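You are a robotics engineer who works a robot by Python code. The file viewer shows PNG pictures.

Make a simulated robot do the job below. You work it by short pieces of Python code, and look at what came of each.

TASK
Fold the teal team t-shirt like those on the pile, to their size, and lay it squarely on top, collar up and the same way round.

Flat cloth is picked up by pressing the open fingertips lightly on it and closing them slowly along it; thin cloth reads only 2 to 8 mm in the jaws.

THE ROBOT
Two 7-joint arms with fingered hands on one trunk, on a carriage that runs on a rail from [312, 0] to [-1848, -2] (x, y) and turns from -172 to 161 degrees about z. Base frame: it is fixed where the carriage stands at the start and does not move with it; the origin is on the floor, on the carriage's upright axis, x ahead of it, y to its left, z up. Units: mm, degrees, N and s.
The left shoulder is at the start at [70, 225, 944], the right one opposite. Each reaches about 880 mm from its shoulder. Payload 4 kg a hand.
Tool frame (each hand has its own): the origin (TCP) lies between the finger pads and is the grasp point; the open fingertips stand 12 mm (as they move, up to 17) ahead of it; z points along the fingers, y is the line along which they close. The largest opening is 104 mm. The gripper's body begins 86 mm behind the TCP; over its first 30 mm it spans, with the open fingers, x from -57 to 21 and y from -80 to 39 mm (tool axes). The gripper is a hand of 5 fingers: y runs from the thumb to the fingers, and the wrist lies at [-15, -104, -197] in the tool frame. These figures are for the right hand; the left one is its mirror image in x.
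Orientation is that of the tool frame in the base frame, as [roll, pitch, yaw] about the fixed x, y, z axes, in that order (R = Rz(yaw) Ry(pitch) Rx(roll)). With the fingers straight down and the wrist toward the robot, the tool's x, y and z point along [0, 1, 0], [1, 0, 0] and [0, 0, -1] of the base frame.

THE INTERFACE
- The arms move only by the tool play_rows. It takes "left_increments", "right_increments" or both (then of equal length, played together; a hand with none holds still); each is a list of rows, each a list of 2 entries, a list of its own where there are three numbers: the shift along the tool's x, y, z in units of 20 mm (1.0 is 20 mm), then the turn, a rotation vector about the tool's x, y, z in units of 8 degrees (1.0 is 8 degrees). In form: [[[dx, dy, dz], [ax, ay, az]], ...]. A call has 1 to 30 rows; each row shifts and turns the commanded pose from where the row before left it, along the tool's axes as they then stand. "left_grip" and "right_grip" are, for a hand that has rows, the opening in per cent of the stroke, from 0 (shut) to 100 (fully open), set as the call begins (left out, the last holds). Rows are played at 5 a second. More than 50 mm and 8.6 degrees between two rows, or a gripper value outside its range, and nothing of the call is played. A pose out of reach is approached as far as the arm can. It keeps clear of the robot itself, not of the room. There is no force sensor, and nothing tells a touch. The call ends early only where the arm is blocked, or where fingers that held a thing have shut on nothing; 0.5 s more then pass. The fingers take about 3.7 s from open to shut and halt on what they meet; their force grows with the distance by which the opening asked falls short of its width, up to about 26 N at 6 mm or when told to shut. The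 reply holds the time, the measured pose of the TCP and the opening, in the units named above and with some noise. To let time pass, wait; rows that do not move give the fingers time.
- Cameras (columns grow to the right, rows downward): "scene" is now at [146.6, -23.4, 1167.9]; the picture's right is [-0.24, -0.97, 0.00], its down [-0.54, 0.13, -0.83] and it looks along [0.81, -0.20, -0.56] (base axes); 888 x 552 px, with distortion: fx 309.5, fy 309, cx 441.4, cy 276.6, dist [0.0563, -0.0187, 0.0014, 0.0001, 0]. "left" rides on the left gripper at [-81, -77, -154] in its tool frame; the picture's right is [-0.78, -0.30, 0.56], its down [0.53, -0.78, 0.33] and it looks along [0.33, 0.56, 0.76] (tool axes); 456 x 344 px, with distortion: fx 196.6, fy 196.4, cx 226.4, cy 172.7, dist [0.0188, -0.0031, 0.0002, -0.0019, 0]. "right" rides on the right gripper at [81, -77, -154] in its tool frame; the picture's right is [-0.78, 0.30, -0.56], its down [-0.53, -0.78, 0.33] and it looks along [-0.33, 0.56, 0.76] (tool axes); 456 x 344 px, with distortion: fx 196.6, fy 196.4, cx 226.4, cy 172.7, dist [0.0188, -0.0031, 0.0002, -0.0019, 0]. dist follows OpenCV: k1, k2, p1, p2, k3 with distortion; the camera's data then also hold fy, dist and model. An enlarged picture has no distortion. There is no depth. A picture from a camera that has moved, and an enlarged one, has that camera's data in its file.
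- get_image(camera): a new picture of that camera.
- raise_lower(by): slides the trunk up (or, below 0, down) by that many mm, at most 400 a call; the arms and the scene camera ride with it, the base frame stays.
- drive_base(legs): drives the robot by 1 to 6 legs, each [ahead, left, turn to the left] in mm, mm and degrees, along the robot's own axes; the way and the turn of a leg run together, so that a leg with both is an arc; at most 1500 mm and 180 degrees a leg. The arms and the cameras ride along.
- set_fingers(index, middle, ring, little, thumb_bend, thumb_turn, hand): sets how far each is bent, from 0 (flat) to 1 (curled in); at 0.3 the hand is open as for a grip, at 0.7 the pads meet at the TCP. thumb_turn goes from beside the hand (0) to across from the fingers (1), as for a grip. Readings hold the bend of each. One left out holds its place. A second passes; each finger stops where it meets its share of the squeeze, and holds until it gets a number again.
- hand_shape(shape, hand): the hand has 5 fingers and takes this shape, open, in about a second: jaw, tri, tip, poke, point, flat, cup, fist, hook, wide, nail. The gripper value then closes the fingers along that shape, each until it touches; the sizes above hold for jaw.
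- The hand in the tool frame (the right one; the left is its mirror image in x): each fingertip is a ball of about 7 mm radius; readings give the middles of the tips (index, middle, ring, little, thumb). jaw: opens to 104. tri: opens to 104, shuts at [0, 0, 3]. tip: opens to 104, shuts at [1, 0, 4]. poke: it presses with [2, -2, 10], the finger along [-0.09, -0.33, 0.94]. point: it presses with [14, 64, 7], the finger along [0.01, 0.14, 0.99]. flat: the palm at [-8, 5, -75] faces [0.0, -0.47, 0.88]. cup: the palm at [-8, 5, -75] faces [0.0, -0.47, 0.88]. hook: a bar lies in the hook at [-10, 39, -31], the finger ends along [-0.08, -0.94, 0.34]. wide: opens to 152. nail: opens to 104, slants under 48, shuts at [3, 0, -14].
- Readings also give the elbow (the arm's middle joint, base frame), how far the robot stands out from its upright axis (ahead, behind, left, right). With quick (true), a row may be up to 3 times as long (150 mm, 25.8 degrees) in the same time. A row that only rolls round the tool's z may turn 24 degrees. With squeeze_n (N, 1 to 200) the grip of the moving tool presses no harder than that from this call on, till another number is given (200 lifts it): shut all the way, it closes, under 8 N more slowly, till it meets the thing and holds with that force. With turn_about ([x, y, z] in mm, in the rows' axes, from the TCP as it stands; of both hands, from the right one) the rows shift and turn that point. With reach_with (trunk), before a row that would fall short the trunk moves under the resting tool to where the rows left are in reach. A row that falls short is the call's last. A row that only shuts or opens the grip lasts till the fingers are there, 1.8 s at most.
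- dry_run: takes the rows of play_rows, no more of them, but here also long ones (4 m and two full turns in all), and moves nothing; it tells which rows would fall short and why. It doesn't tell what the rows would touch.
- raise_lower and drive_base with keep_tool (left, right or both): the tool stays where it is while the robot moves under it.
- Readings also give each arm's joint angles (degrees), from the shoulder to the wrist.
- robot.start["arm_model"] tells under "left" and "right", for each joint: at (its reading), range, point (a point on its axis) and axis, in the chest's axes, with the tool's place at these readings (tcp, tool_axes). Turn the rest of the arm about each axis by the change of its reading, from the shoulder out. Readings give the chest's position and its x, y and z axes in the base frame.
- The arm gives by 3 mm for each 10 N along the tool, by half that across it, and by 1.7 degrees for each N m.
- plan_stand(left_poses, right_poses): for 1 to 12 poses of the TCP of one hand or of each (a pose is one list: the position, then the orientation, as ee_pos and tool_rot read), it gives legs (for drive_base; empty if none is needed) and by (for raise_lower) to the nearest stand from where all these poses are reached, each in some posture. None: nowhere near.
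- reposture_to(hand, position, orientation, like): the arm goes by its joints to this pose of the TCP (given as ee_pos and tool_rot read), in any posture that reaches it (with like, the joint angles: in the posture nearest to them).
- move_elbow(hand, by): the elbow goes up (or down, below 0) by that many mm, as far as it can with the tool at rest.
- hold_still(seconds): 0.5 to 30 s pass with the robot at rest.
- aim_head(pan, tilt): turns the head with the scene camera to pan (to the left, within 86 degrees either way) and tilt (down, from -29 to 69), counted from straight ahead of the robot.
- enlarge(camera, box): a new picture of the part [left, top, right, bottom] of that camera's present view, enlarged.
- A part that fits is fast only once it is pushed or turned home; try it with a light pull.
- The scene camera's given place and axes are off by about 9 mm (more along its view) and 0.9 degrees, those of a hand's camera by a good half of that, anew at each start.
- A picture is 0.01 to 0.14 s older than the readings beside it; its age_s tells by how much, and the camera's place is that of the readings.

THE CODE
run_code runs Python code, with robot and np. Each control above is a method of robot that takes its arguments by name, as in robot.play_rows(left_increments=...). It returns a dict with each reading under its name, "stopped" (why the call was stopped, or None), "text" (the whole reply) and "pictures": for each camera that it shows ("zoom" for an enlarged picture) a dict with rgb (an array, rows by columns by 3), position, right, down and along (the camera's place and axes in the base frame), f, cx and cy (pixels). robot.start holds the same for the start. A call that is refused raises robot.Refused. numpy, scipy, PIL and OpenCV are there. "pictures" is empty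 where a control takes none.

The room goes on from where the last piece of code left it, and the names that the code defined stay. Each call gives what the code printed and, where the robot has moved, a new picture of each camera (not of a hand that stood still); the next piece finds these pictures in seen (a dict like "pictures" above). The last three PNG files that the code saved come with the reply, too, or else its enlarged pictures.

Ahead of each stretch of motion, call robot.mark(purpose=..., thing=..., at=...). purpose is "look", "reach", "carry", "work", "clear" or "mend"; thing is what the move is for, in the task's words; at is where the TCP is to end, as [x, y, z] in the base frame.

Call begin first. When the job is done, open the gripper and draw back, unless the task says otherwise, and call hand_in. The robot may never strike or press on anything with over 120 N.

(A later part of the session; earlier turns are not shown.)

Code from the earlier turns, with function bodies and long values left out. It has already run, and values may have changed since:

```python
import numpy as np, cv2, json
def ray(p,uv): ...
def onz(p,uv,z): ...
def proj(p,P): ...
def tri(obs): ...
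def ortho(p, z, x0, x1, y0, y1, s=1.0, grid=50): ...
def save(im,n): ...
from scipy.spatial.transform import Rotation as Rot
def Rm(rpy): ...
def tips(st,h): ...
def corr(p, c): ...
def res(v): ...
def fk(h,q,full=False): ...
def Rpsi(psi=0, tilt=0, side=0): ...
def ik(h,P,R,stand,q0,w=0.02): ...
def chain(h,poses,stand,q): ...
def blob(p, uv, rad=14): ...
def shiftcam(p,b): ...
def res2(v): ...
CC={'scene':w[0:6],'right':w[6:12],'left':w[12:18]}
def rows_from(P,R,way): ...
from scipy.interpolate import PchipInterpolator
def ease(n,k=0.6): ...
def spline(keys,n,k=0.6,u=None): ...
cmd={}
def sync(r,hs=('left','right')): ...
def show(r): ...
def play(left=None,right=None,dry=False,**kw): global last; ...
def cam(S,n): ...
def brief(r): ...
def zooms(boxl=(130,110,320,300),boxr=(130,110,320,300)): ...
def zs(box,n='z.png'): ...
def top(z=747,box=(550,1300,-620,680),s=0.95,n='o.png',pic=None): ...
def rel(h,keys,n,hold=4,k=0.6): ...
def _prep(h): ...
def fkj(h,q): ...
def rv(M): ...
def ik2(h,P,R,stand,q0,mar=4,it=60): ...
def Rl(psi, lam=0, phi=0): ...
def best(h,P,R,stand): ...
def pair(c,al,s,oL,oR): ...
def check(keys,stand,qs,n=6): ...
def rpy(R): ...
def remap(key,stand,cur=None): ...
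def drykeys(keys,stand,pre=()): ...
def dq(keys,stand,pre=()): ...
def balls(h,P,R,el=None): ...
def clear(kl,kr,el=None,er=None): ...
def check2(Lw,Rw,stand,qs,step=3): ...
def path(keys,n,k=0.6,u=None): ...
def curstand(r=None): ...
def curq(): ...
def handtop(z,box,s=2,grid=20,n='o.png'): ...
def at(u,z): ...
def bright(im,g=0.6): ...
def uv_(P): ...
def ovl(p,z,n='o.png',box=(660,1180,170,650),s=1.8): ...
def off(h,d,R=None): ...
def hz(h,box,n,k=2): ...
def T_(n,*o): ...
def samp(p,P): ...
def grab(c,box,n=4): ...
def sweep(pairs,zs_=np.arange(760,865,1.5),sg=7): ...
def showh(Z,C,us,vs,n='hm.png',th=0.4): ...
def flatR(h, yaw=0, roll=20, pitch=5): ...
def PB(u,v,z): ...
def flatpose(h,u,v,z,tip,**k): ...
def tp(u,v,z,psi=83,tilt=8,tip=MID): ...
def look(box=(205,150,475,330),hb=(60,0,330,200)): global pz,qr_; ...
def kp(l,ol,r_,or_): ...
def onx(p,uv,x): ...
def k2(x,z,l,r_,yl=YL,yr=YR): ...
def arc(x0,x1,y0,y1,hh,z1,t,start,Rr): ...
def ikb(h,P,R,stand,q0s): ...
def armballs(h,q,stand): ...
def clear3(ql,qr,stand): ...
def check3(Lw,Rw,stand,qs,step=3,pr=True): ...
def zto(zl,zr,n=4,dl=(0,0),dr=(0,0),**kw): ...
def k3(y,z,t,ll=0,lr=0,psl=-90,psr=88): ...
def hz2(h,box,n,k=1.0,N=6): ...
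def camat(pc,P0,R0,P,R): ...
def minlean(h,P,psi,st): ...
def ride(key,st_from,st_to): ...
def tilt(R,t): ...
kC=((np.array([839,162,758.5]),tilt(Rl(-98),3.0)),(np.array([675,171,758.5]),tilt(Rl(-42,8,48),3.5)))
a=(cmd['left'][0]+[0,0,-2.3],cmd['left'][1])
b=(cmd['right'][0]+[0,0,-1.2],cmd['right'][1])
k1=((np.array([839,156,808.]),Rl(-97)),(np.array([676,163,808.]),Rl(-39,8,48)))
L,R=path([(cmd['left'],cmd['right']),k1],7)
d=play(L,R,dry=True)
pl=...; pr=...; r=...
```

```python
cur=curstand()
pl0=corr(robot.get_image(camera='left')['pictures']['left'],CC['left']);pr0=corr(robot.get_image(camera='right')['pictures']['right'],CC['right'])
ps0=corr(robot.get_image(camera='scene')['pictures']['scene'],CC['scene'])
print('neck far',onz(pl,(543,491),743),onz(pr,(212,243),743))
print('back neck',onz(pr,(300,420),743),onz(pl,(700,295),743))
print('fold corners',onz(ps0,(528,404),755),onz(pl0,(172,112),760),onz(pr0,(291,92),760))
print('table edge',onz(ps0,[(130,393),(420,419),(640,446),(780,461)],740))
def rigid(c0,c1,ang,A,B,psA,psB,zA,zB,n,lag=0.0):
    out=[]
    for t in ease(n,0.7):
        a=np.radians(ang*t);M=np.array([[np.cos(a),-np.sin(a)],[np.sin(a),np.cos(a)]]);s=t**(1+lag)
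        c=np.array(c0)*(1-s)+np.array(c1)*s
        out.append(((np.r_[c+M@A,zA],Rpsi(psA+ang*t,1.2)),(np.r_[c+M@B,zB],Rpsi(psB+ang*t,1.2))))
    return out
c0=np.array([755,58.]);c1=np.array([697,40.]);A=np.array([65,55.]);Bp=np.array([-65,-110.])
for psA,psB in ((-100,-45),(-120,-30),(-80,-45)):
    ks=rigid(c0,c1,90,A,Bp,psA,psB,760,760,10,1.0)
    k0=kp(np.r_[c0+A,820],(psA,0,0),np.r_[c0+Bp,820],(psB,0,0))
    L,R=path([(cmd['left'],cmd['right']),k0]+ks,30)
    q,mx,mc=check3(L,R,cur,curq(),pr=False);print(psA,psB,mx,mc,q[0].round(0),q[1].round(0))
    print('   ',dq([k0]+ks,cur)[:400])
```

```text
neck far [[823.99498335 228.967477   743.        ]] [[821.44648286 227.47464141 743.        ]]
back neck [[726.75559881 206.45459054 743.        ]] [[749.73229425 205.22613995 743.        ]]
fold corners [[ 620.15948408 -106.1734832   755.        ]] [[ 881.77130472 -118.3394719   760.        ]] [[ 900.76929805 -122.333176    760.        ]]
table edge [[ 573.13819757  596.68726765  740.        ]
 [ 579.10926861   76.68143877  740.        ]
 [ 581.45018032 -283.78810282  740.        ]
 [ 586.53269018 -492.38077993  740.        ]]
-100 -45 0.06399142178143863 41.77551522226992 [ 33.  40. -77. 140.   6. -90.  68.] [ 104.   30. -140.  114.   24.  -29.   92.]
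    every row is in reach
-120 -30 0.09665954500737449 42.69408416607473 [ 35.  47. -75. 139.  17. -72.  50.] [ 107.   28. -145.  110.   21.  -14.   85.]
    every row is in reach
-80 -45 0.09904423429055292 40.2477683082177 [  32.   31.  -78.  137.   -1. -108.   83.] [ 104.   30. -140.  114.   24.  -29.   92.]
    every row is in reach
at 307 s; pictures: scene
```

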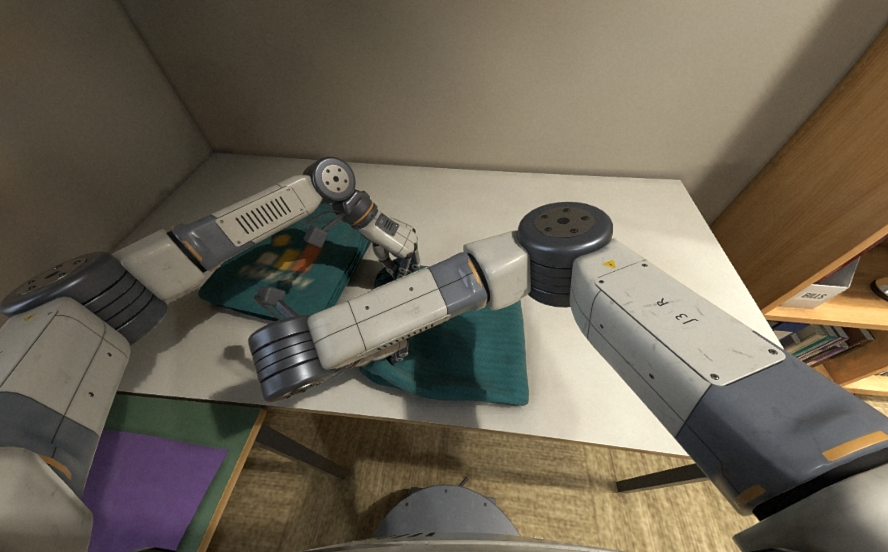

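```python
kEnd=ks[-1] if False else rigid(c0,c1,90,A,Bp,-110,-40,760,760,10,1.0)
k0=kp(np.r_[c0+A,820],(-110,0,0),np.r_[c0+Bp,820],(-40,0,0))
qE=check3(*path([(cmd['left'],cmd['right']),k0]+kEnd,30),cur,curq(),pr=False)[0]
kUp=tuple((P+[0,0,70],R) for P,R in kEnd[-1])
def g2(x,z,lam,yc=40,s=92,ps=0): return kp((x,yc+s,z),(-ps,lam,-ps),(x,yc-s,z),(ps,lam,ps))
for st in [(xc,6.1,zc) for xc in (180,120,60) for zc in (1122.6,)]:
    kk=remap(kUp,cur,st)
    G=[g2(510,790,45),g2(505,735,62),g2(565,735,62),g2(590,762,55),g2(640,860,42),g2(740,1000,25),g2(790,1080,15)]
    L,R=path([kk]+G,40)
    q,mx,mc=check3(L,R,st,qE,step=8,pr=(st[0]==120));print(st,mx,mc)
    print('   ',dq(G,st,pre=[k0]+kEnd[1::2]+[kUp])[:500])
```

```text
(180, 6.1, 1122.6) 45.394235136994446 -48.00267938693683
    left hand would fall short: row 7, 8, 9 (row 7: joint 4 at its end (1 is at the shoulder); short by 31.0 mm and 0.0 degrees; another posture of the arm reaches the last pose; with reach_with the robot looks for a place from which the rows are in reach)
0 [461. 108. 830.] [609. -28. 830.] e 23 0 clear 76 0 0 [ 36.  37. -63. 142.  22. -94.  53.] [ 116.   32. -142.  122.   28.  -29.   90.] [318. 439. 900.] [ 503. -356. 1236.]
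1 [467. 111. 829.] [597. -31. 829.] e 25 0 clear 60 0 0 [ 28.  35. -57. 142.  15. -93.  48.] [ 112.   36. -138.  127.   22.  -38.   94.] [291. 426. 873.] [ 501. -374. 1213.]
2 [475. 114. 827.] [584. -34. 827.] e 26 0 clear 44 0 0 [ 19.  32. -51. 142.   7. -91.  42.] [ 107.   38. -136.  132.   15.  -48.   98.] [257. 410. 847.] [ 501. -387. 1189.]
3 [482. 118. 825.] [570. -38. 825.] e 25 0 clear 31 0 0 [ 10.  29. -46. 142.  -2. -85.  36.] [ 102.   39. -134.  136.    7.  -60.  102.] [213. 390. 825.] [ 503. -391. 1164.]
4 [489. 121. 822.] [556. -41. 822.] e 21 0 clear 22 0 0 [ -0.  27. -42. 142. -12. -76.  33.] [  95.   38. -133.  139.   -0.  -72.  107.] [165. 374. 813.] [ 509. -386. 1135.]
5 [496. 125. 817.] [542. -45. 817.] e 13 0 clear 13 0 0 [ -8.  26. -39. 142. -20. -67.  34.] [  88.   36. -133.  141.   -8.  -86.  111.] [123. 364. 812.] [ 516. -372. 1101.]
8 [509. 132. 796.] [513. -52. 796.] e 0 0 clear -32 0 0 [-23.  22. -35. 135. -51. -42.  53.] [  50.   33. -117.  134.  -43. -113.  100.] [ 43. 334. 822.] [ 451. -362.  927.]
16 [584. 132. 752.] [584. -52. 752.] e 0 0 clear -48 0 0 [ -19.   10.  -27.  110. -103.  -23.  102.] [  40.   32. -108.  111.  -59. -103.  108.] [ 67. 272. 799.] [ 416. -361.  890.]
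24 [665. 132. 898.] [665. -52. 898.] e 0 0 clear -48 0 0 [ 13.  11. -31. 126. -18. -65.  31.] [ 59.  39. -85. 129. -13. -96.  88.] [253. 297. 800.] [ 472. -387.  981.]
32 [ 750.  132. 1015.] [ 750.  -52. 1015.] e 0 0 clear -48 0 0 [ 46.   1. -24. 108.   0. -92.  20.] [ 76.  35. -68. 114.  26. -92.  71.] [420. 257. 897.] [ 513. -367. 1061.]
39 [ 790.  132. 1080.] [ 790.  -52. 1080.] e 0 0 clear -48 0 0 [ 62.  -3. -20.  90.   5. -99.  17.] [ 85.  30. -62.  97.  40. -93.  60.] [476. 239. 983.] [ 532. -337. 1106.]
(120, 6.1, 1122.6) 25.608398428785218 -48.00380123367796
    left hand would fall short: row 7, 8 (row 7: joint 4 at its end (1 is at the shoulder); short by 31.0 mm and 0.0 degrees; another posture of the arm reaches the last pose; with reach_with the robot looks for a place from which the rows are in reach)
(60, 6.1, 1122.6) 18.51107479028606 -47.99935595178195
    left hand would fall short: row 7, 8 (row 7: joint 4 at its end (1 is at the shoulder); short by 31.0 mm and 0.0 degrees; another posture of the arm reaches the last pose; with reach_with the robot looks for a place from which the rows are in reach)
at 307 s; pictures: scene
```

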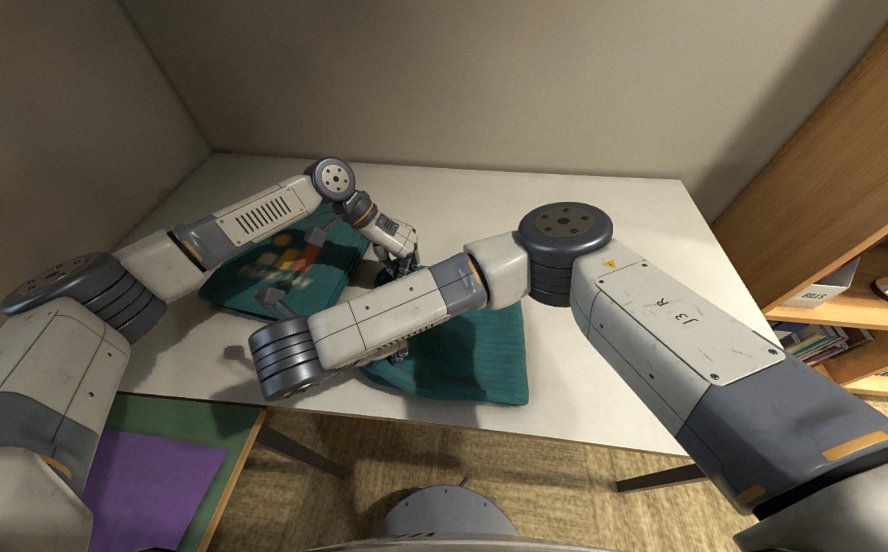

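```python
c0=np.array([755,61.]);c1=np.array([702,0.]);A=np.array([65,55.]);Bp=np.array([-65,-110.])
kEnd=rigid(c0,c1,90,A,Bp,-95,-45,760,760,10,1.0)
k0=kp(np.r_[c0+A,820],(-95,0,0),np.r_[c0+Bp,820],(-45,0,0))
kUp=tuple((P+[0,0,60],R) for P,R in kEnd[-1])
def g2(x,z,lam,yc=0,s=92,ps=20): return kp((x,yc+s,z),(-ps,lam,-ps),(x,yc-s,z),(ps,lam,ps))
for st in [(xc,0,1122.6) for xc in (200,160,120)]:
    kk=remap(k0,cur,st)
    G=[g2(520,800,45),g2(505,735,62),g2(565,735,62),g2(590,762,55),g2(640,860,42),g2(740,1000,25),g2(790,1080,15)]
    L,R=path([(cmd['left'],cmd['right']),k0],6);q=check3(L,R,cur,curq(),pr=False)[0]
    L,R=path([kk,k0]+kEnd+[kUp]+G,80)
    q,mx,mc=check3(L,R,st,q,step=8,pr=(st[0]==160));print(st,mx,mc)
    print('   ',dq([k0]+kEnd[1::2]+[kUp]+G,st,pre=[k0])[:500])
```

```text
(200, 0, 1122.6) 14.165610710760141 44.99302690255554
    left hand would fall short: row 9 (row 9: joint 4 at its end (1 is at the shoulder); short by 56.0 mm and 19.0 degrees; another posture of the arm reaches the last pose; with reach_with the robot looks for a place from which the rows are in reach)
0 [693.  64. 820.] [546. -86. 820.] e 0 0 clear 82 0 0 [ 67.  33. -73.  86. 101. -70. -57.] [  87.   18. -109.  126.   64. -111.  161.] [ 504.  395. 1013.] [ 559. -311. 1099.]
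8 [788.  99. 820.] [646. -58. 820.] e 0 0 clear 82 0 0 [ 71.  24. -71.  58. 105. -76. -72.] [  90.   15. -108.  108.   61. -102.  142.] [ 533.  348. 1026.] [ 563. -296. 1114.]
16 [818. 119. 771.] [695. -52. 771.] e 0 0 clear 83 0 0 [ 69.  21. -71.  45. 105. -73. -78.] [  86.   13. -113.   97.   54.  -92.  133.] [ 535.  327. 1010.] [ 564. -283. 1092.]
24 [707. 113. 760.] [799. -77. 760.] e 0 0 clear 84 0 0 [ 58.  45. -79. 106.  43. -53.  38.] [  92.   24. -123.   86.   51.  -36.   73.] [450. 450. 991.] [ 547. -351. 1124.]
32 [645.  66. 820.] [807. -66. 820.] e 0 0 clear 86 0 0 [ 55.  36. -75. 124.  22. -88.  74.] [ 105.   23. -135.   85.   89.  -13.   25.] [468. 407. 961.] [ 541. -345. 1189.]
40 [565.  85. 812.] [610. -85. 812.] e 0 0 clear 67 0 0 [ 38.  50. -89. 141. -27. -76.  84.] [  60.   55. -103.  134.  -20.  -56.   88.] [375. 472. 938.] [ 412. -492. 1014.]
48 [506.  92. 735.] [506. -92. 735.] e 0 0 clear 86 0 0 [  20.   48. -101.  113.  -94.  -78.  119.] [  28.   46. -112.  113.  -90.  -85.  118.] [308. 463. 891.] [ 343. -455.  899.]
56 [620.  92. 820.] [620. -92. 820.] e 0 0 clear 82 0 0 [ 38.  54. -90. 130. -50. -61.  99.] [  49.   53. -102.  130.  -50.  -66.  104.] [365. 487. 951.] [ 393. -484.  973.]
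64 [694.  92. 937.] [694. -92. 937.] e 0 0 clear 69 0 0 [ 67.  53. -81. 133.   8. -62.  75.] [ 77.  53. -91. 133.   7. -61.  82.] [ 436.  483. 1038.] [ 445. -484. 1071.]
72 [ 757.   92. 1026.] [ 757.  -92. 1026.] e 0 0 clear 55 0 0 [ 86.  46. -77. 117.  45. -64.  58.] [ 96.  47. -88. 117.  46. -59.  63.] [ 481.  455. 1110.] [ 477. -458. 1147.]
79 [ 790.   92. 1080.] [ 790.  -92. 1080.] e 0 0 clear 45 0 0 [ 94.  39. -75. 103.  61. -69.  46.] [103.  41. -86. 103.  65. -63.  50.] [ 504.  426. 1149.] [ 494. -431. 1184.]
(160, 0, 1122.6) 0.08170799897504982 44.992496725128504
    every row is in reach
(120, 0, 1122.6) 5.09887160030229 44.99201498981705
    every row is in reach
at 307 s; pictures: scene
```

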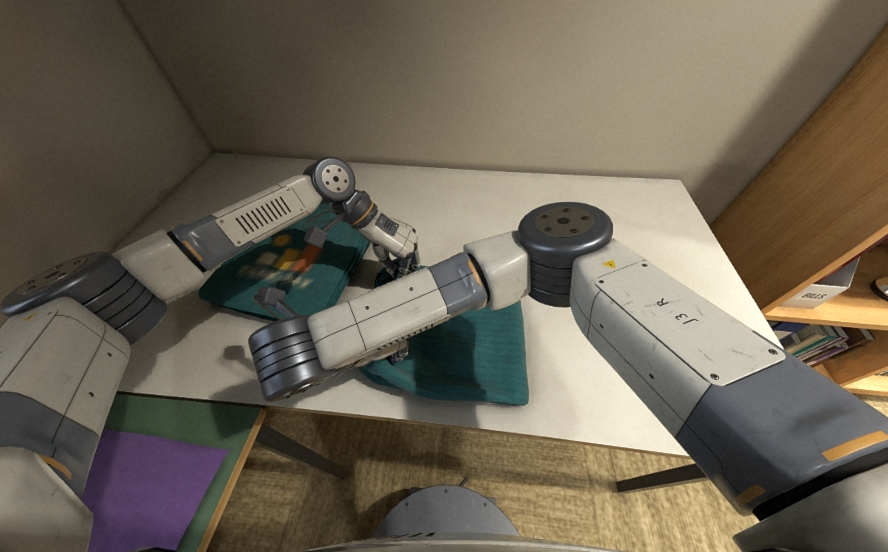

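```python
robot.mark(purpose='mend',thing='hem of the teal t-shirt, laid back',at=[839,164,772])
kD=((np.array([839,164,772.]),Rl(-97)),(np.array([675,169,772.]),Rl(-40,8,48)))
L,R=path([(cmd['left'],cmd['right']),kD],5)
r=play(L,R);brief(r)
k1=((np.array([839,166,812.]),Rl(-97)),(np.array([676,166,812.]),Rl(-38,8,48)))
k2=kp((828,135,835),(-96,0,0),(684,60,835),(-42,4,48))
k0=kp(np.r_[c0+A,820],(-95,0,0),np.r_[c0+Bp,820],(-45,0,0))
L,R=path([kD,k1,k2,k0],14)
L=[kD[0]]*4+L;R=[kD[1]]*4+R
d=play(L,R,dry=True)
if 'every row' in d['text']:
    r=play(L,R,left_grip=36,right_grip=36);brief(r)
```

```text
l cmd z 772.0 dev [0.  0.3 0.2] rot [179.8, 0.1, -7.2] gap 0.0 tips [[5.4, 5.4], [5.8, 5.1], [-8.2, 4.7]] None
r cmd z 772.0 dev [ 0.1  0.7 -0.4] rot [179.8, -8.3, 50.0] gap 0.0 tips [[2.1, 3.7], [0.0, 4.1], [-13.0, 2.0]] None
every row is in reach
left fingertips at the last pose, as now bent (base frame): [[813.0, 112.0, 816.0], [829.0, 109.0, 817.0], [848.0, 114.0, 820.0], [862.0, 110.0, 833.0], [820.0, 124.0, 817.0]]
right fingertips at the last pose, as now bent (base frame): [[696.0, -45.0, 815.0], [684.0, -55.0, 815.0], [669.0, -66.0, 820.0], [660.0, -80.0, 831.0], [682.0, -38.0, 817.0]]
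l cmd z 820.0 dev [-0.2  0.3  0.4] rot [179.9, -0.1, -5.1] gap 36.8 tips [[26.2, 4.4], [26.7, 4.4], [-26.7, 3.4]] None
r cmd z 820.0 dev [ 0.4  0.4 -0.3] rot [180.0, -0.3, 45.1] gap 36.0 tips [[25.9, 4.2], [26.3, 4.0], [-27.5, 2.5]] None
at 314 s; pictures: scene, right, left
```

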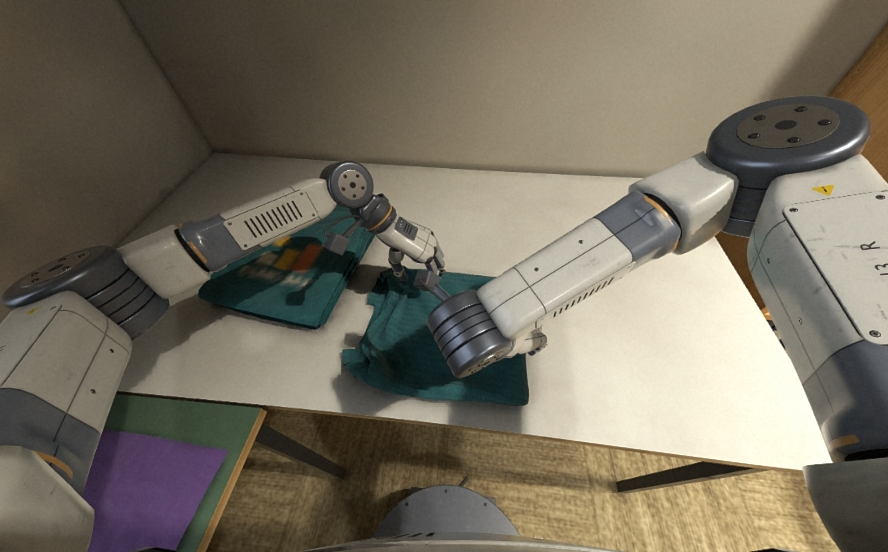

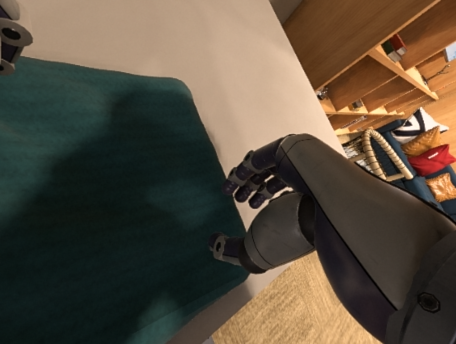

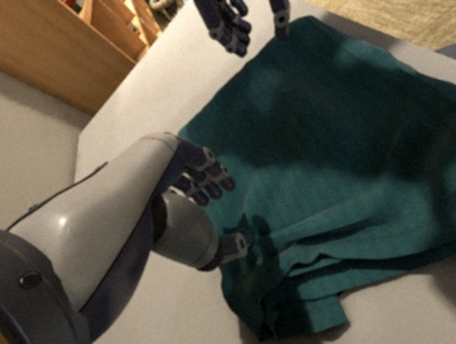

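```python
robot.mark(purpose='reach',thing='folded teal t-shirt, to turn it on the table',at=[820,116,760])
r=robot.drive_base(legs=[[-152,0,-6.1]],keep_tool='both');last=r;sync(r);print(r['stopped'],curstand());show(r)
ps=zs((320,200,560,370),'z.png')
box=(570,930,-160,280)
a=bright(ortho(ps,757,*box,s=1.6,grid=20))
pc=corr(robot.get_image(camera='left')['pictures']['left'],CC['left']);b=bright(ortho(pc,757,570,930,-60,280,s=1.6,grid=20))
save(np.hstack([a,b]),'o.png')
```

```text
None (153.3, np.float64(0.21772291418078793), 1122.3)
t 318.1 stopped None
left [816.8, 118.4, 820.3] [179.9, 0.2, -5.0] gap 36.8 dev [0. 0. 0.] q [ 74.  19. -71.  43. 106. -78. -78.]
   tips [[-5.7, 26.2, 4.4], [10.8, 26.7, 4.4], [26.6, 25.7, 1.0], [43.1, 28.8, -11.3], [0.4, -26.7, 3.4]] z [816.  815.9 819.3 831.5 816.9]
right [687.8, -47.1, 819.8] [-179.9, -0.1, 45.0] gap 36.0 dev [0. 0. 0.] q [  96.   11. -116.   99.   66.  -91.  136.]
   tips [[6.3, 25.9, 4.2], [-11.4, 26.3, 4.0], [-27.2, 26.2, -0.6], [-42.3, 27.6, -11.7], [0.7, -27.5, 2.5]] z [815.6 815.7 820.3 831.4 817.3]
at 318 s; pictures: scene, left, z.png, o.png
```

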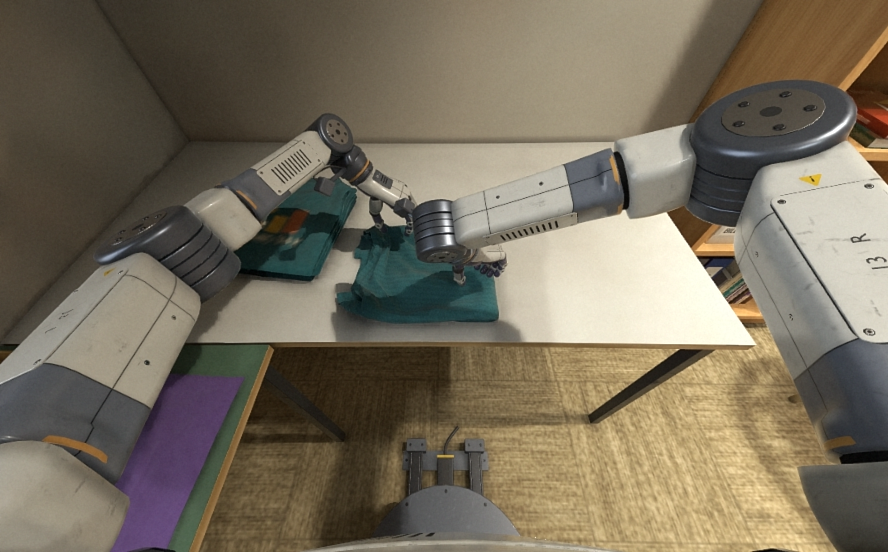

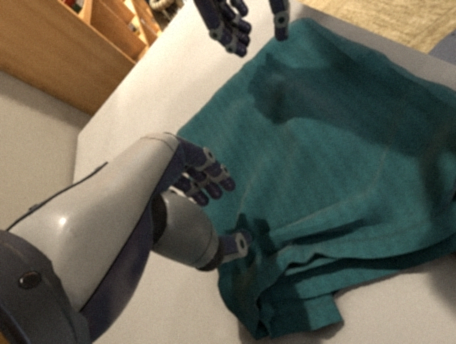

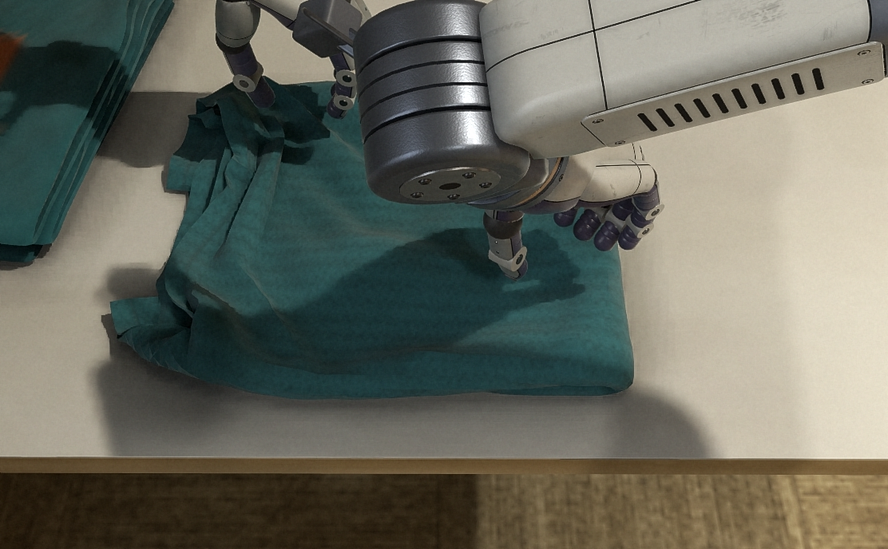

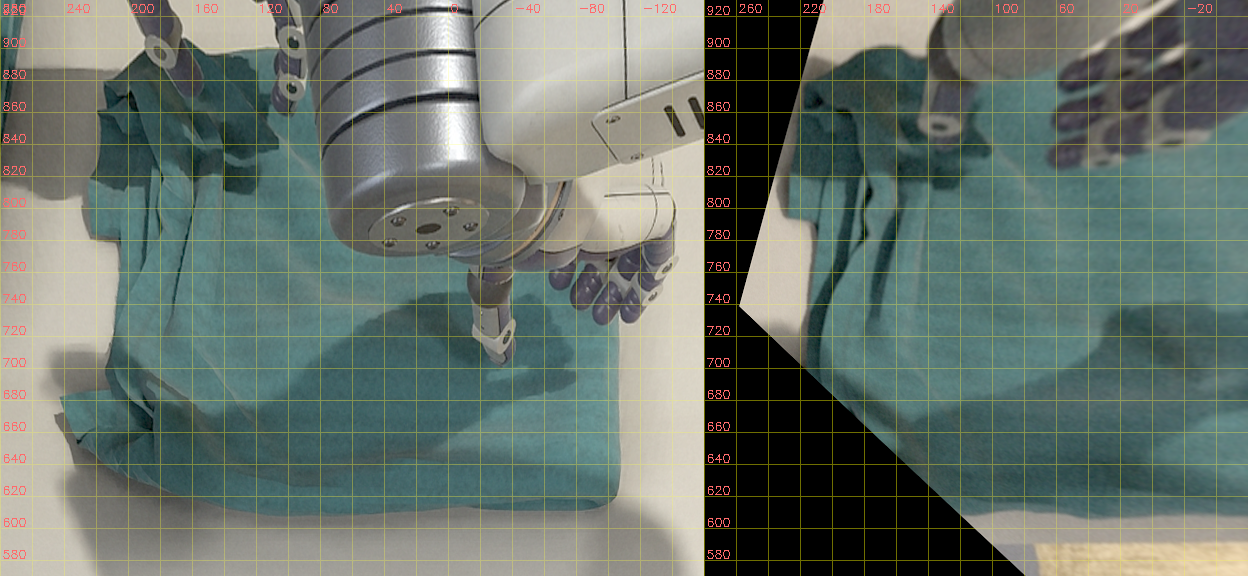

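```python
kp0=((np.r_[c0+A,758.5],Rpsi(-95,1.2)),(np.r_[c0+Bp,758.5],Rpsi(-45,1.2)))
L,R=path([(cmd['left'],cmd['right']),kp0],7)
r=play(L,R);brief(r);print(tips(r,'left')[:,2].round(1),tips(r,'right')[:,2].round(1))
```

```text
l cmd z 758.5 dev [-0.3 -0.3  2.7] rot [178.8, 0.0, -5.0] gap 36.8 tips [[26.2, 4.4], [26.7, 4.4], [-26.7, 3.4]] None
r cmd z 758.5 dev [-0.1 -0.3  2. ] rot [178.5, -0.1, 45.0] gap 36.4 tips [[25.9, 4.2], [26.3, 4.0], [-27.5, 2.5]] None
[757.3 757.4 760.7 773.1 757.2] [757.  757.2 761.7 772.8 757.3]
at 320 s; pictures: scene, right, left
```

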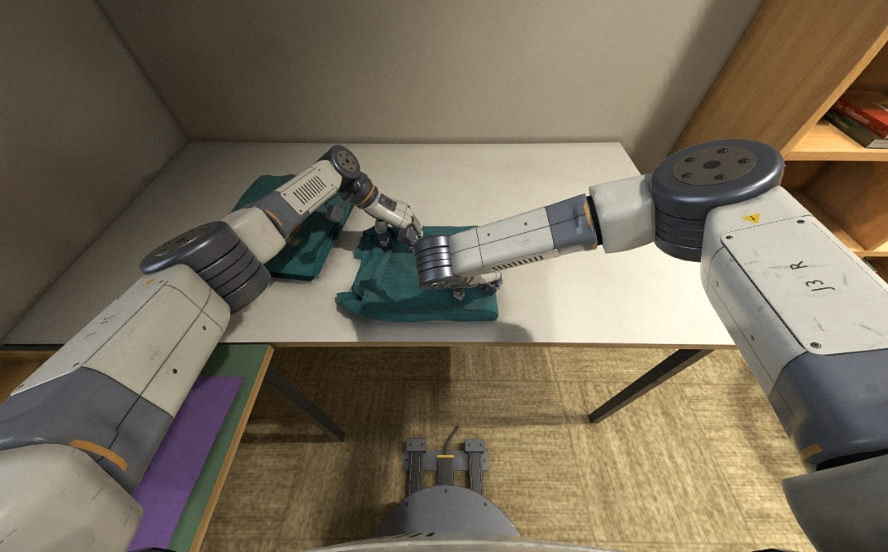

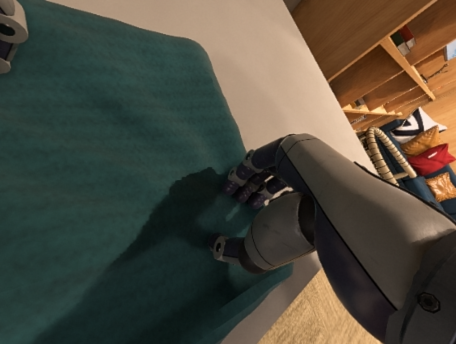

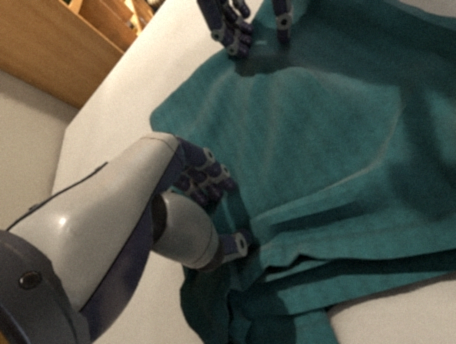

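```python
robot.mark(purpose='work',thing='folded teal t-shirt, turned collar end toward the table edge',at=[680,70,760])
cxy=PchipInterpolator([0,45,90],[[755,61],[762,32],[738,4]])
def rk(a,z=(759,758.7),d=(0,0)):
    M=Rot.from_euler('z',a,degrees=True).as_matrix()[:2,:2];c=cxy(min(a,90))+np.array(d)
    return ((np.r_[c+M@A,z[0]],Rpsi(-95+a,1.2)),(np.r_[c+M@Bp,z[1]],Rpsi(-45+a,1.2)))
ks=[rk(25*t) for t in ease(8,0.5)]
r=play([k[0] for k in ks],[k[1] for k in ks]);brief(r)
ps=zs((320,200,560,370),'z.png')
```

```text
l cmd z 759.0 dev [ 0.  -0.8  1.8] rot [178.5, 0.1, 20.1] gap 26.0 tips [[19.8, 3.4], [19.8, 4.2], [-17.7, 2.5]] None
r cmd z 758.7 dev [-0.6  1.   1.9] rot [178.9, 0.0, 69.8] gap 28.4 tips [[21.2, 3.9], [18.7, 4.3], [-23.4, 2.8]] None
at 324 s; pictures: scene, right, left, z.png
```

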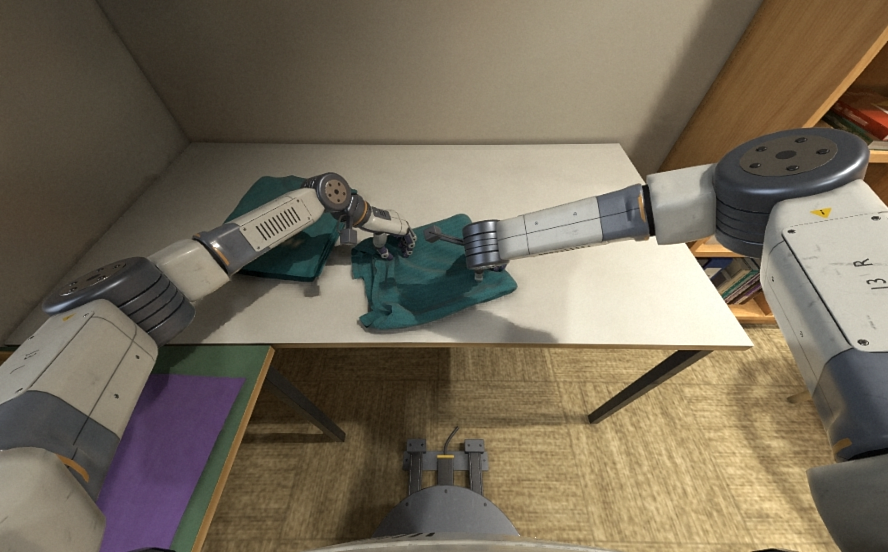

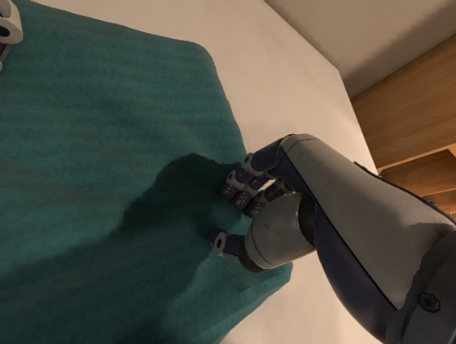

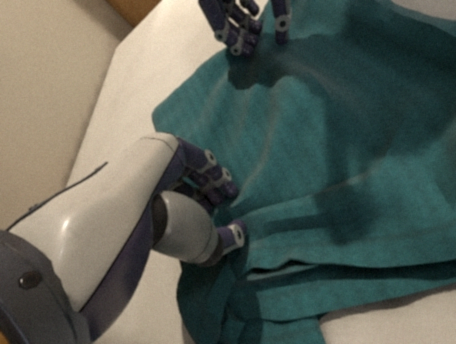

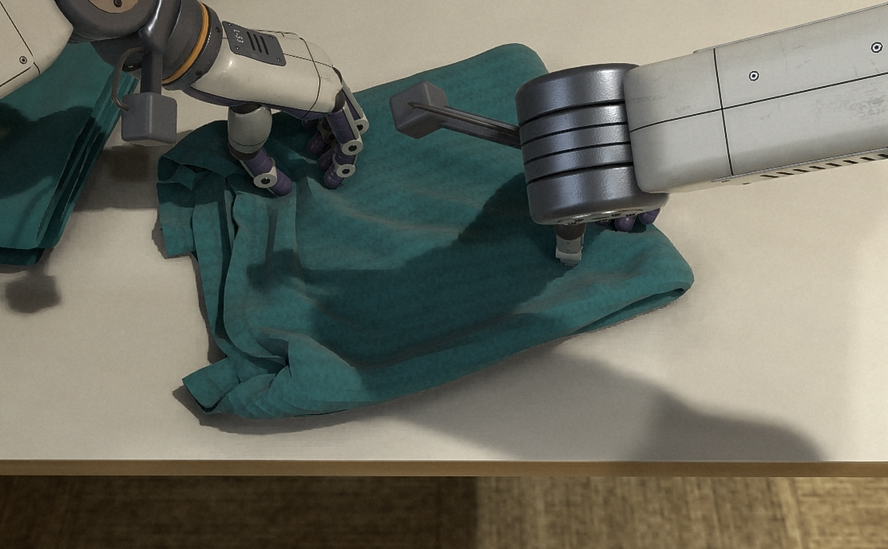

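```python
ks=[rk(25+65*t,z=(759.2,759)) for t in ease(20,0.5)]
L=[k[0] for k in ks];R=[k[1] for k in ks]
d=play(L,R,dry=True)
if 'every row' in d['text']:
    r=play(L,R,left_grip=32,right_grip=32);brief(r)
    ps=zs((330,190,560,370),'z.png')
    save(bright(ortho(ps,752,520,950,-200,220,s=2,grid=20)),'o.png')
```

```text
every row is in reach
left fingertips at the last pose, as now bent (base frame): [[702.0, 61.0, 757.0], [704.0, 78.0, 756.0], [701.0, 94.0, 759.0], [703.0, 110.0, 772.0], [665.0, 70.0, 757.0]]
right fingertips at the last pose, as now bent (base frame): [[859.0, -42.0, 755.0], [869.0, -55.0, 755.0], [878.0, -70.0, 759.0], [890.0, -80.0, 771.0], [831.0, -77.0, 755.0]]
l cmd z 759.2 dev [ 0.6 -0.2  1.4] rot [178.6, 0.4, 85.2] gap 23.6 tips [[18.0, 4.1], [18.9, 3.5], [-17.7, 2.5]] None
r cmd z 759.0 dev [-0.1 -0.5  1.7] rot [178.8, 0.4, 134.7] gap 24.8 tips [[20.1, 3.7], [18.9, 3.1], [-19.3, 3.1]] None
at 329 s; pictures: scene, right, left, z.png, o.png
```

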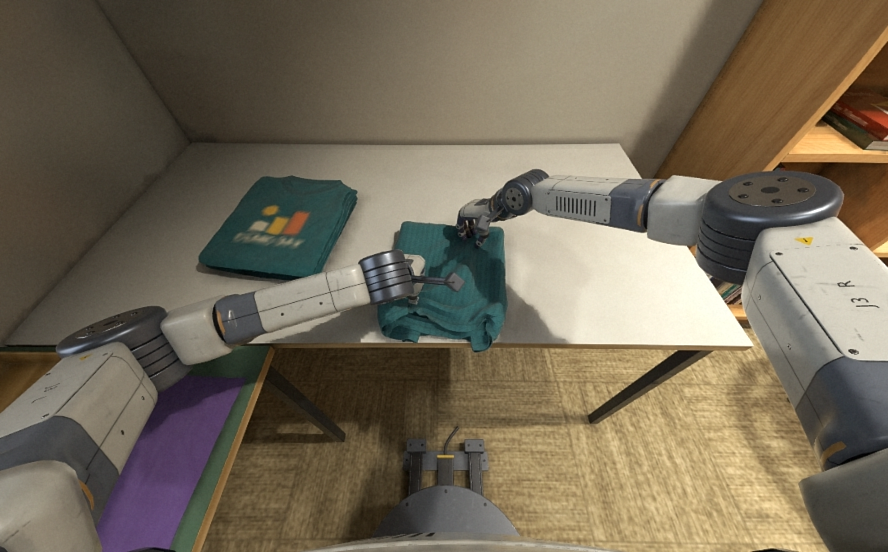

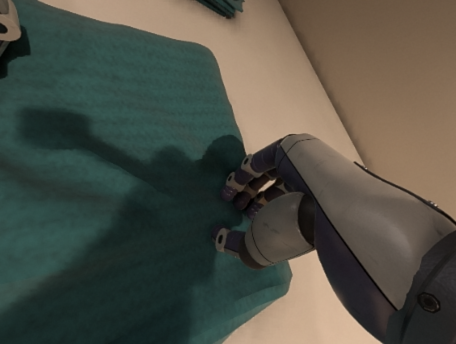

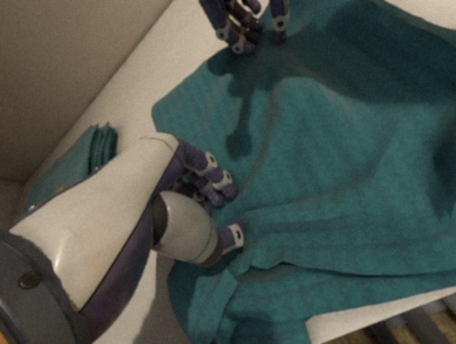

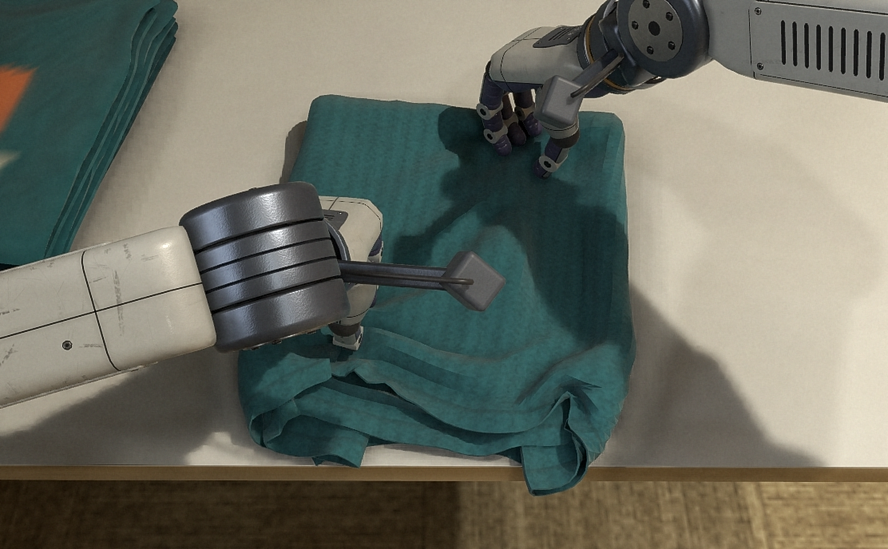

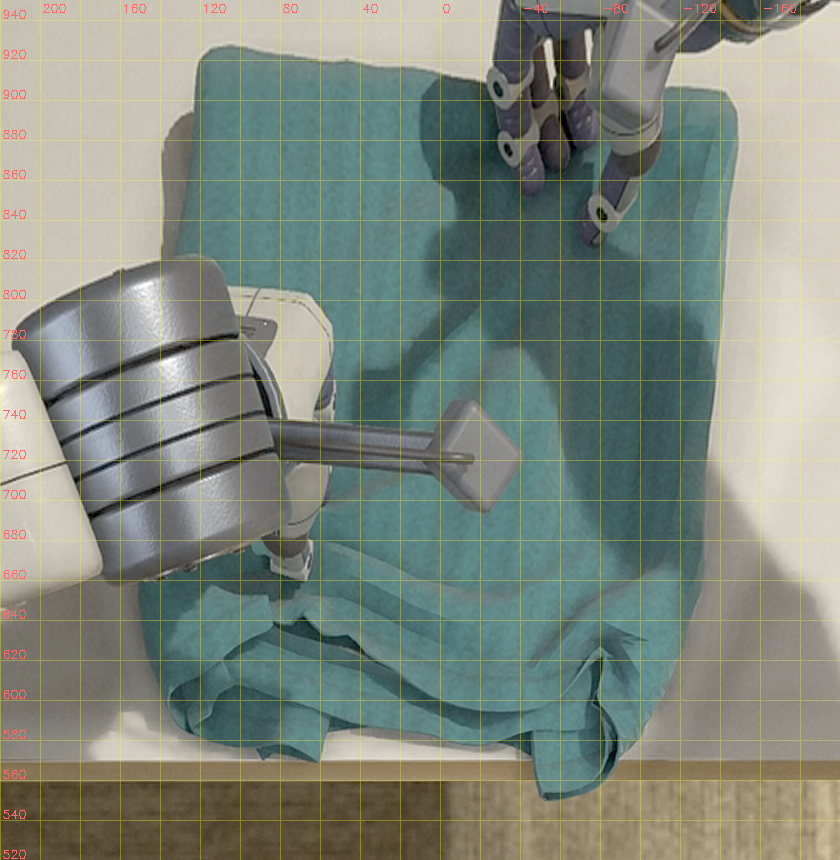

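```python
ks=[rk(90+5*min(1,t*1.6),z=(759.2,759),d=(-40*t,4*t)) for t in ease(7,0.6)]
L=[k[0] for k in ks];R=[k[1] for k in ks]
d=play(L,R,dry=True)
if 'every row' in d['text']:
    r=play(L,R);brief(r)
    ps=zs((350,270,540,390),'z.png')
    save(bright(ortho(ps,742,490,700,-200,200,s=2.5,grid=20)),'o.png')
```

```text
every row is in reach
left fingertips at the last pose, as now bent (base frame): [[656.0, 62.0, 756.0], [657.0, 79.0, 757.0], [651.0, 95.0, 760.0], [653.0, 111.0, 772.0], [620.0, 68.0, 757.0]]
right fingertips at the last pose, as now bent (base frame): [[821.0, -29.0, 755.0], [833.0, -41.0, 755.0], [844.0, -55.0, 759.0], [855.0, -63.0, 771.0], [800.0, -63.0, 755.0]]
l cmd z 759.2 dev [ 0.5 -0.3  1.4] rot [178.5, 0.3, 90.2] gap 23.6 tips [[18.0, 4.1], [18.9, 3.5], [-17.7, 2.5]] None
r cmd z 759.0 dev [ 0.4 -0.3  1.6] rot [178.9, 0.4, 140.1] gap 23.6 tips [[18.6, 4.2], [17.7, 4.4], [-19.3, 3.1]] None
at 336 s; pictures: scene, right, left, z.png, o.png
```

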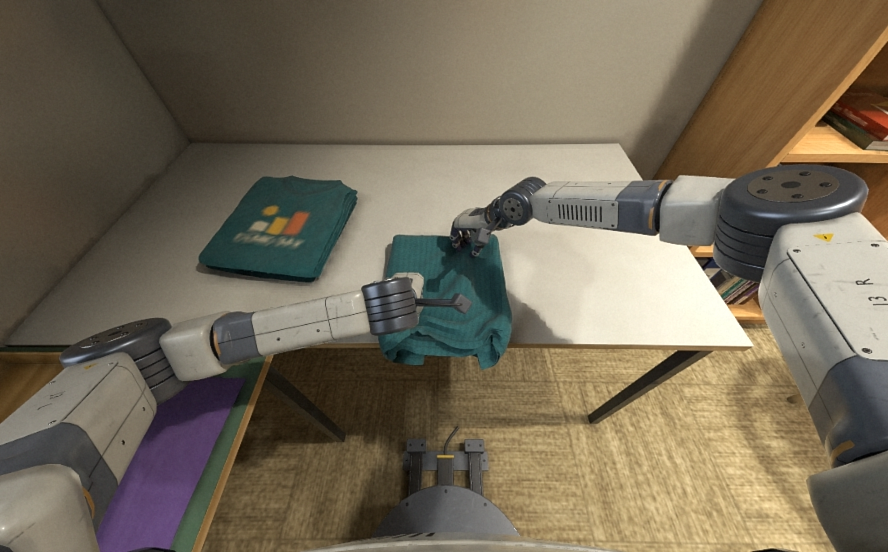

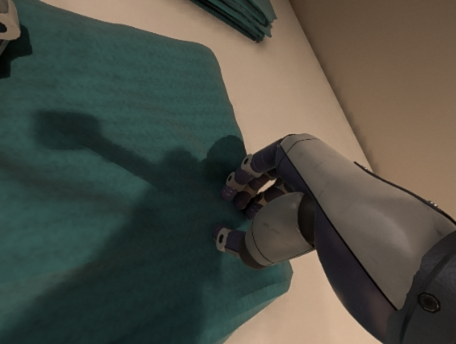

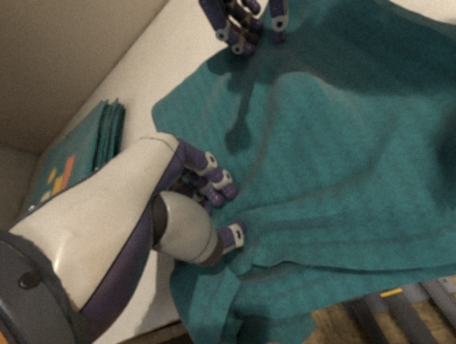

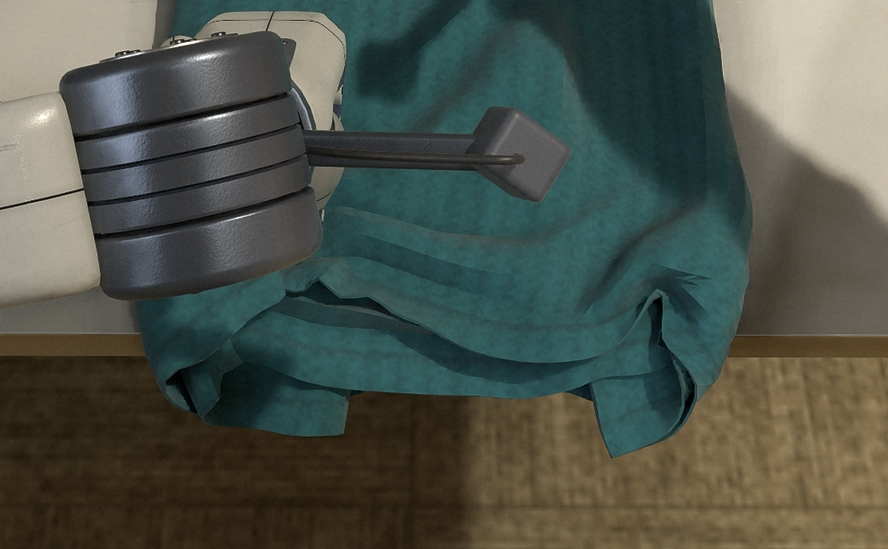

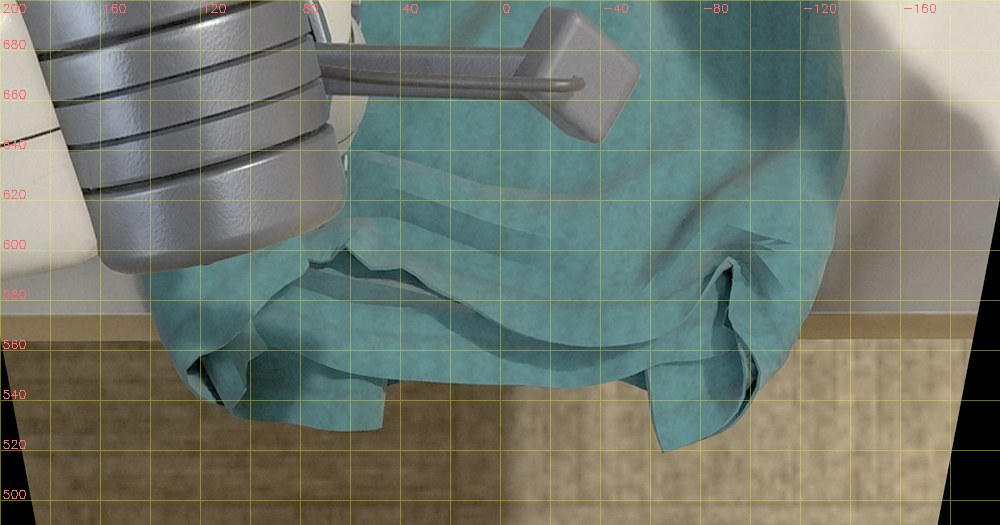

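```python
print(cmd['left'][0].round(1), cmd['right'][0].round(1), curstand())
robot.mark(purpose='reach',thing='shoulders of the folded teal t-shirt, at the table edge',at=[590,108,762])
def g2(x,z,lam,yl=108,yr=-90,ps=20,out=0):
    return kp((x,yl+out,z),(-ps,lam,-ps),(x,yr-out,z),(ps,lam,ps))
a,b=cmd['left'],cmd['right']
k1=((a[0]+[0,0,35],a[1]),(b[0]+[0,0,40],b[1]))
k2=kp((600,100,845),(-12,22,-12),(680,-80,860),(35,20,30))
k3_=kp((520,122,825),(-20,50,-20),(540,-104,840),(22,48,22))
k4=g2(490,752,62,out=22)
L,R=path([(a,b),k1,k2,k3_,k4],24,u=[0,0.14,0.42,0.72,1])
q,mx,mc=check3(L,R,curstand(),curq(),step=4);print(mx,mc)
d=play(L,R,dry=True)
if 'every row' in d['text'] and mc>20:
    r=play(L,R,left_grip=100,right_grip=100);show(r)
```

```text
[637.5  68.  759.2] [813.2 -47.2 759. ] (152.9, np.float64(0.21772291418078793), 1127.9)
0 [638.  68. 765.] [813. -47. 765.] e 0 0 clear 84 0 0 [ 50.  33. -78. 117.  18. -87.  78.] [  85.   23. -113.   70.   98.  -27.   -6.] [452. 394. 941.] [ 542. -340. 1093.]
4 [637.  68. 797.] [813. -47. 802.] e 0 0 clear 85 0 0 [ 53.  33. -76. 121.  21. -91.  77.] [  89.   25. -113.   74.   97.  -28.   -2.] [459. 396. 952.] [ 540. -350. 1117.]
8 [615.  90. 838.] [726. -70. 852.] e 0 0 clear 78 0 0 [ 51.  44. -79. 135.   7. -84.  77.] [  90.   44. -109.  110.   37.  -33.   59.] [426. 446. 968.] [ 483. -446. 1119.]
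11 [581. 107. 843.] [639. -88. 858.] e 3 0 clear 98 0 0 [ 42.  53. -84. 142. -19. -74.  82.] [  70.   57. -100.  133.   -2.  -49.   80.] [369. 486. 966.] [ 416. -497. 1056.]
12 [564. 112. 840.] [610. -93. 855.] e 7 0 clear 109 0 0 [ 34.  56. -84. 142. -33. -69.  85.] [ 62.  59. -99. 138. -17. -54.  86.] [339. 497. 959.] [ 393. -505. 1035.]
13 [547. 116. 836.] [583. -97. 851.] e 5 0 clear 119 0 0 [ 28.  59. -85. 142. -46. -66.  90.] [  54.   60. -100.  141.  -32.  -58.   92.] [312. 506. 958.] [ 372. -510. 1016.]
16 [514. 124. 820.] [ 530. -106.  834.] e 0 0 clear 136 0 0 [ 18.  62. -90. 136. -76. -65. 106.] [  37.   59. -105.  139.  -67.  -70.  103.] [277. 516. 959.] [ 335. -507.  974.]
20 [494. 129. 778.] [ 497. -111.  784.] e 0 0 clear 144 0 0 [ 14.  58. -93. 124. -93. -71. 117.] [  28.   55. -109.  126.  -87.  -79.  114.] [267. 504. 937.] [ 319. -491.  938.]
23 [490. 130. 752.] [ 490. -112.  752.] e 0 0 clear 144 0 0 [ 13.  55. -94. 117. -99. -74. 123.] [  25.   51. -109.  117.  -93.  -83.  119.] [266. 492. 921.] [ 317. -476.  917.]
7.13500410545036 78.31911976622257
every row is in reach
left fingertips at the last pose, as now bent (base frame): [[500.0, 120.0, 766.0], [505.0, 136.0, 768.0], [505.0, 153.0, 764.0], [502.0, 171.0, 771.0], [484.0, 132.0, 736.0]]
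right fingertips at the last pose, as now bent (base frame): [[500.0, -102.0, 767.0], [505.0, -118.0, 766.0], [505.0, -136.0, 763.0], [501.0, -153.0, 771.0], [484.0, -114.0, 734.0]]
t 342.6 stopped None
left [490.5, 129.7, 751.7] [118.0, -0.1, 69.7] gap 103.6 dev [ 0.5 -0.3 -0.3] q [ 17.  55. -99. 117. -97. -77. 122.]
   tips [[-5.9, 59.0, 3.3], [10.5, 59.8, 4.8], [26.9, 58.5, -0.7], [43.4, 55.6, -18.1], [0.2, -59.0, 1.3]] z [802.2 802.3 803.7 809.4 699. ]
right [490.2, -111.9, 751.7] [118.2, 0.0, 110.1] gap 98.4 dev [ 0.2  0.1 -0.3] q [  25.   51. -109.  117.  -93.  -83.  119.]
   tips [[5.6, 57.9, 3.1], [-11.4, 60.6, 4.0], [-26.7, 59.4, 0.7], [-43.2, 53.9, -17.2], [0.4, -59.6, 2.2]] z [801.3 803.2 803.7 807.3 698.1]
at 343 s; pictures: scene, right, left
```

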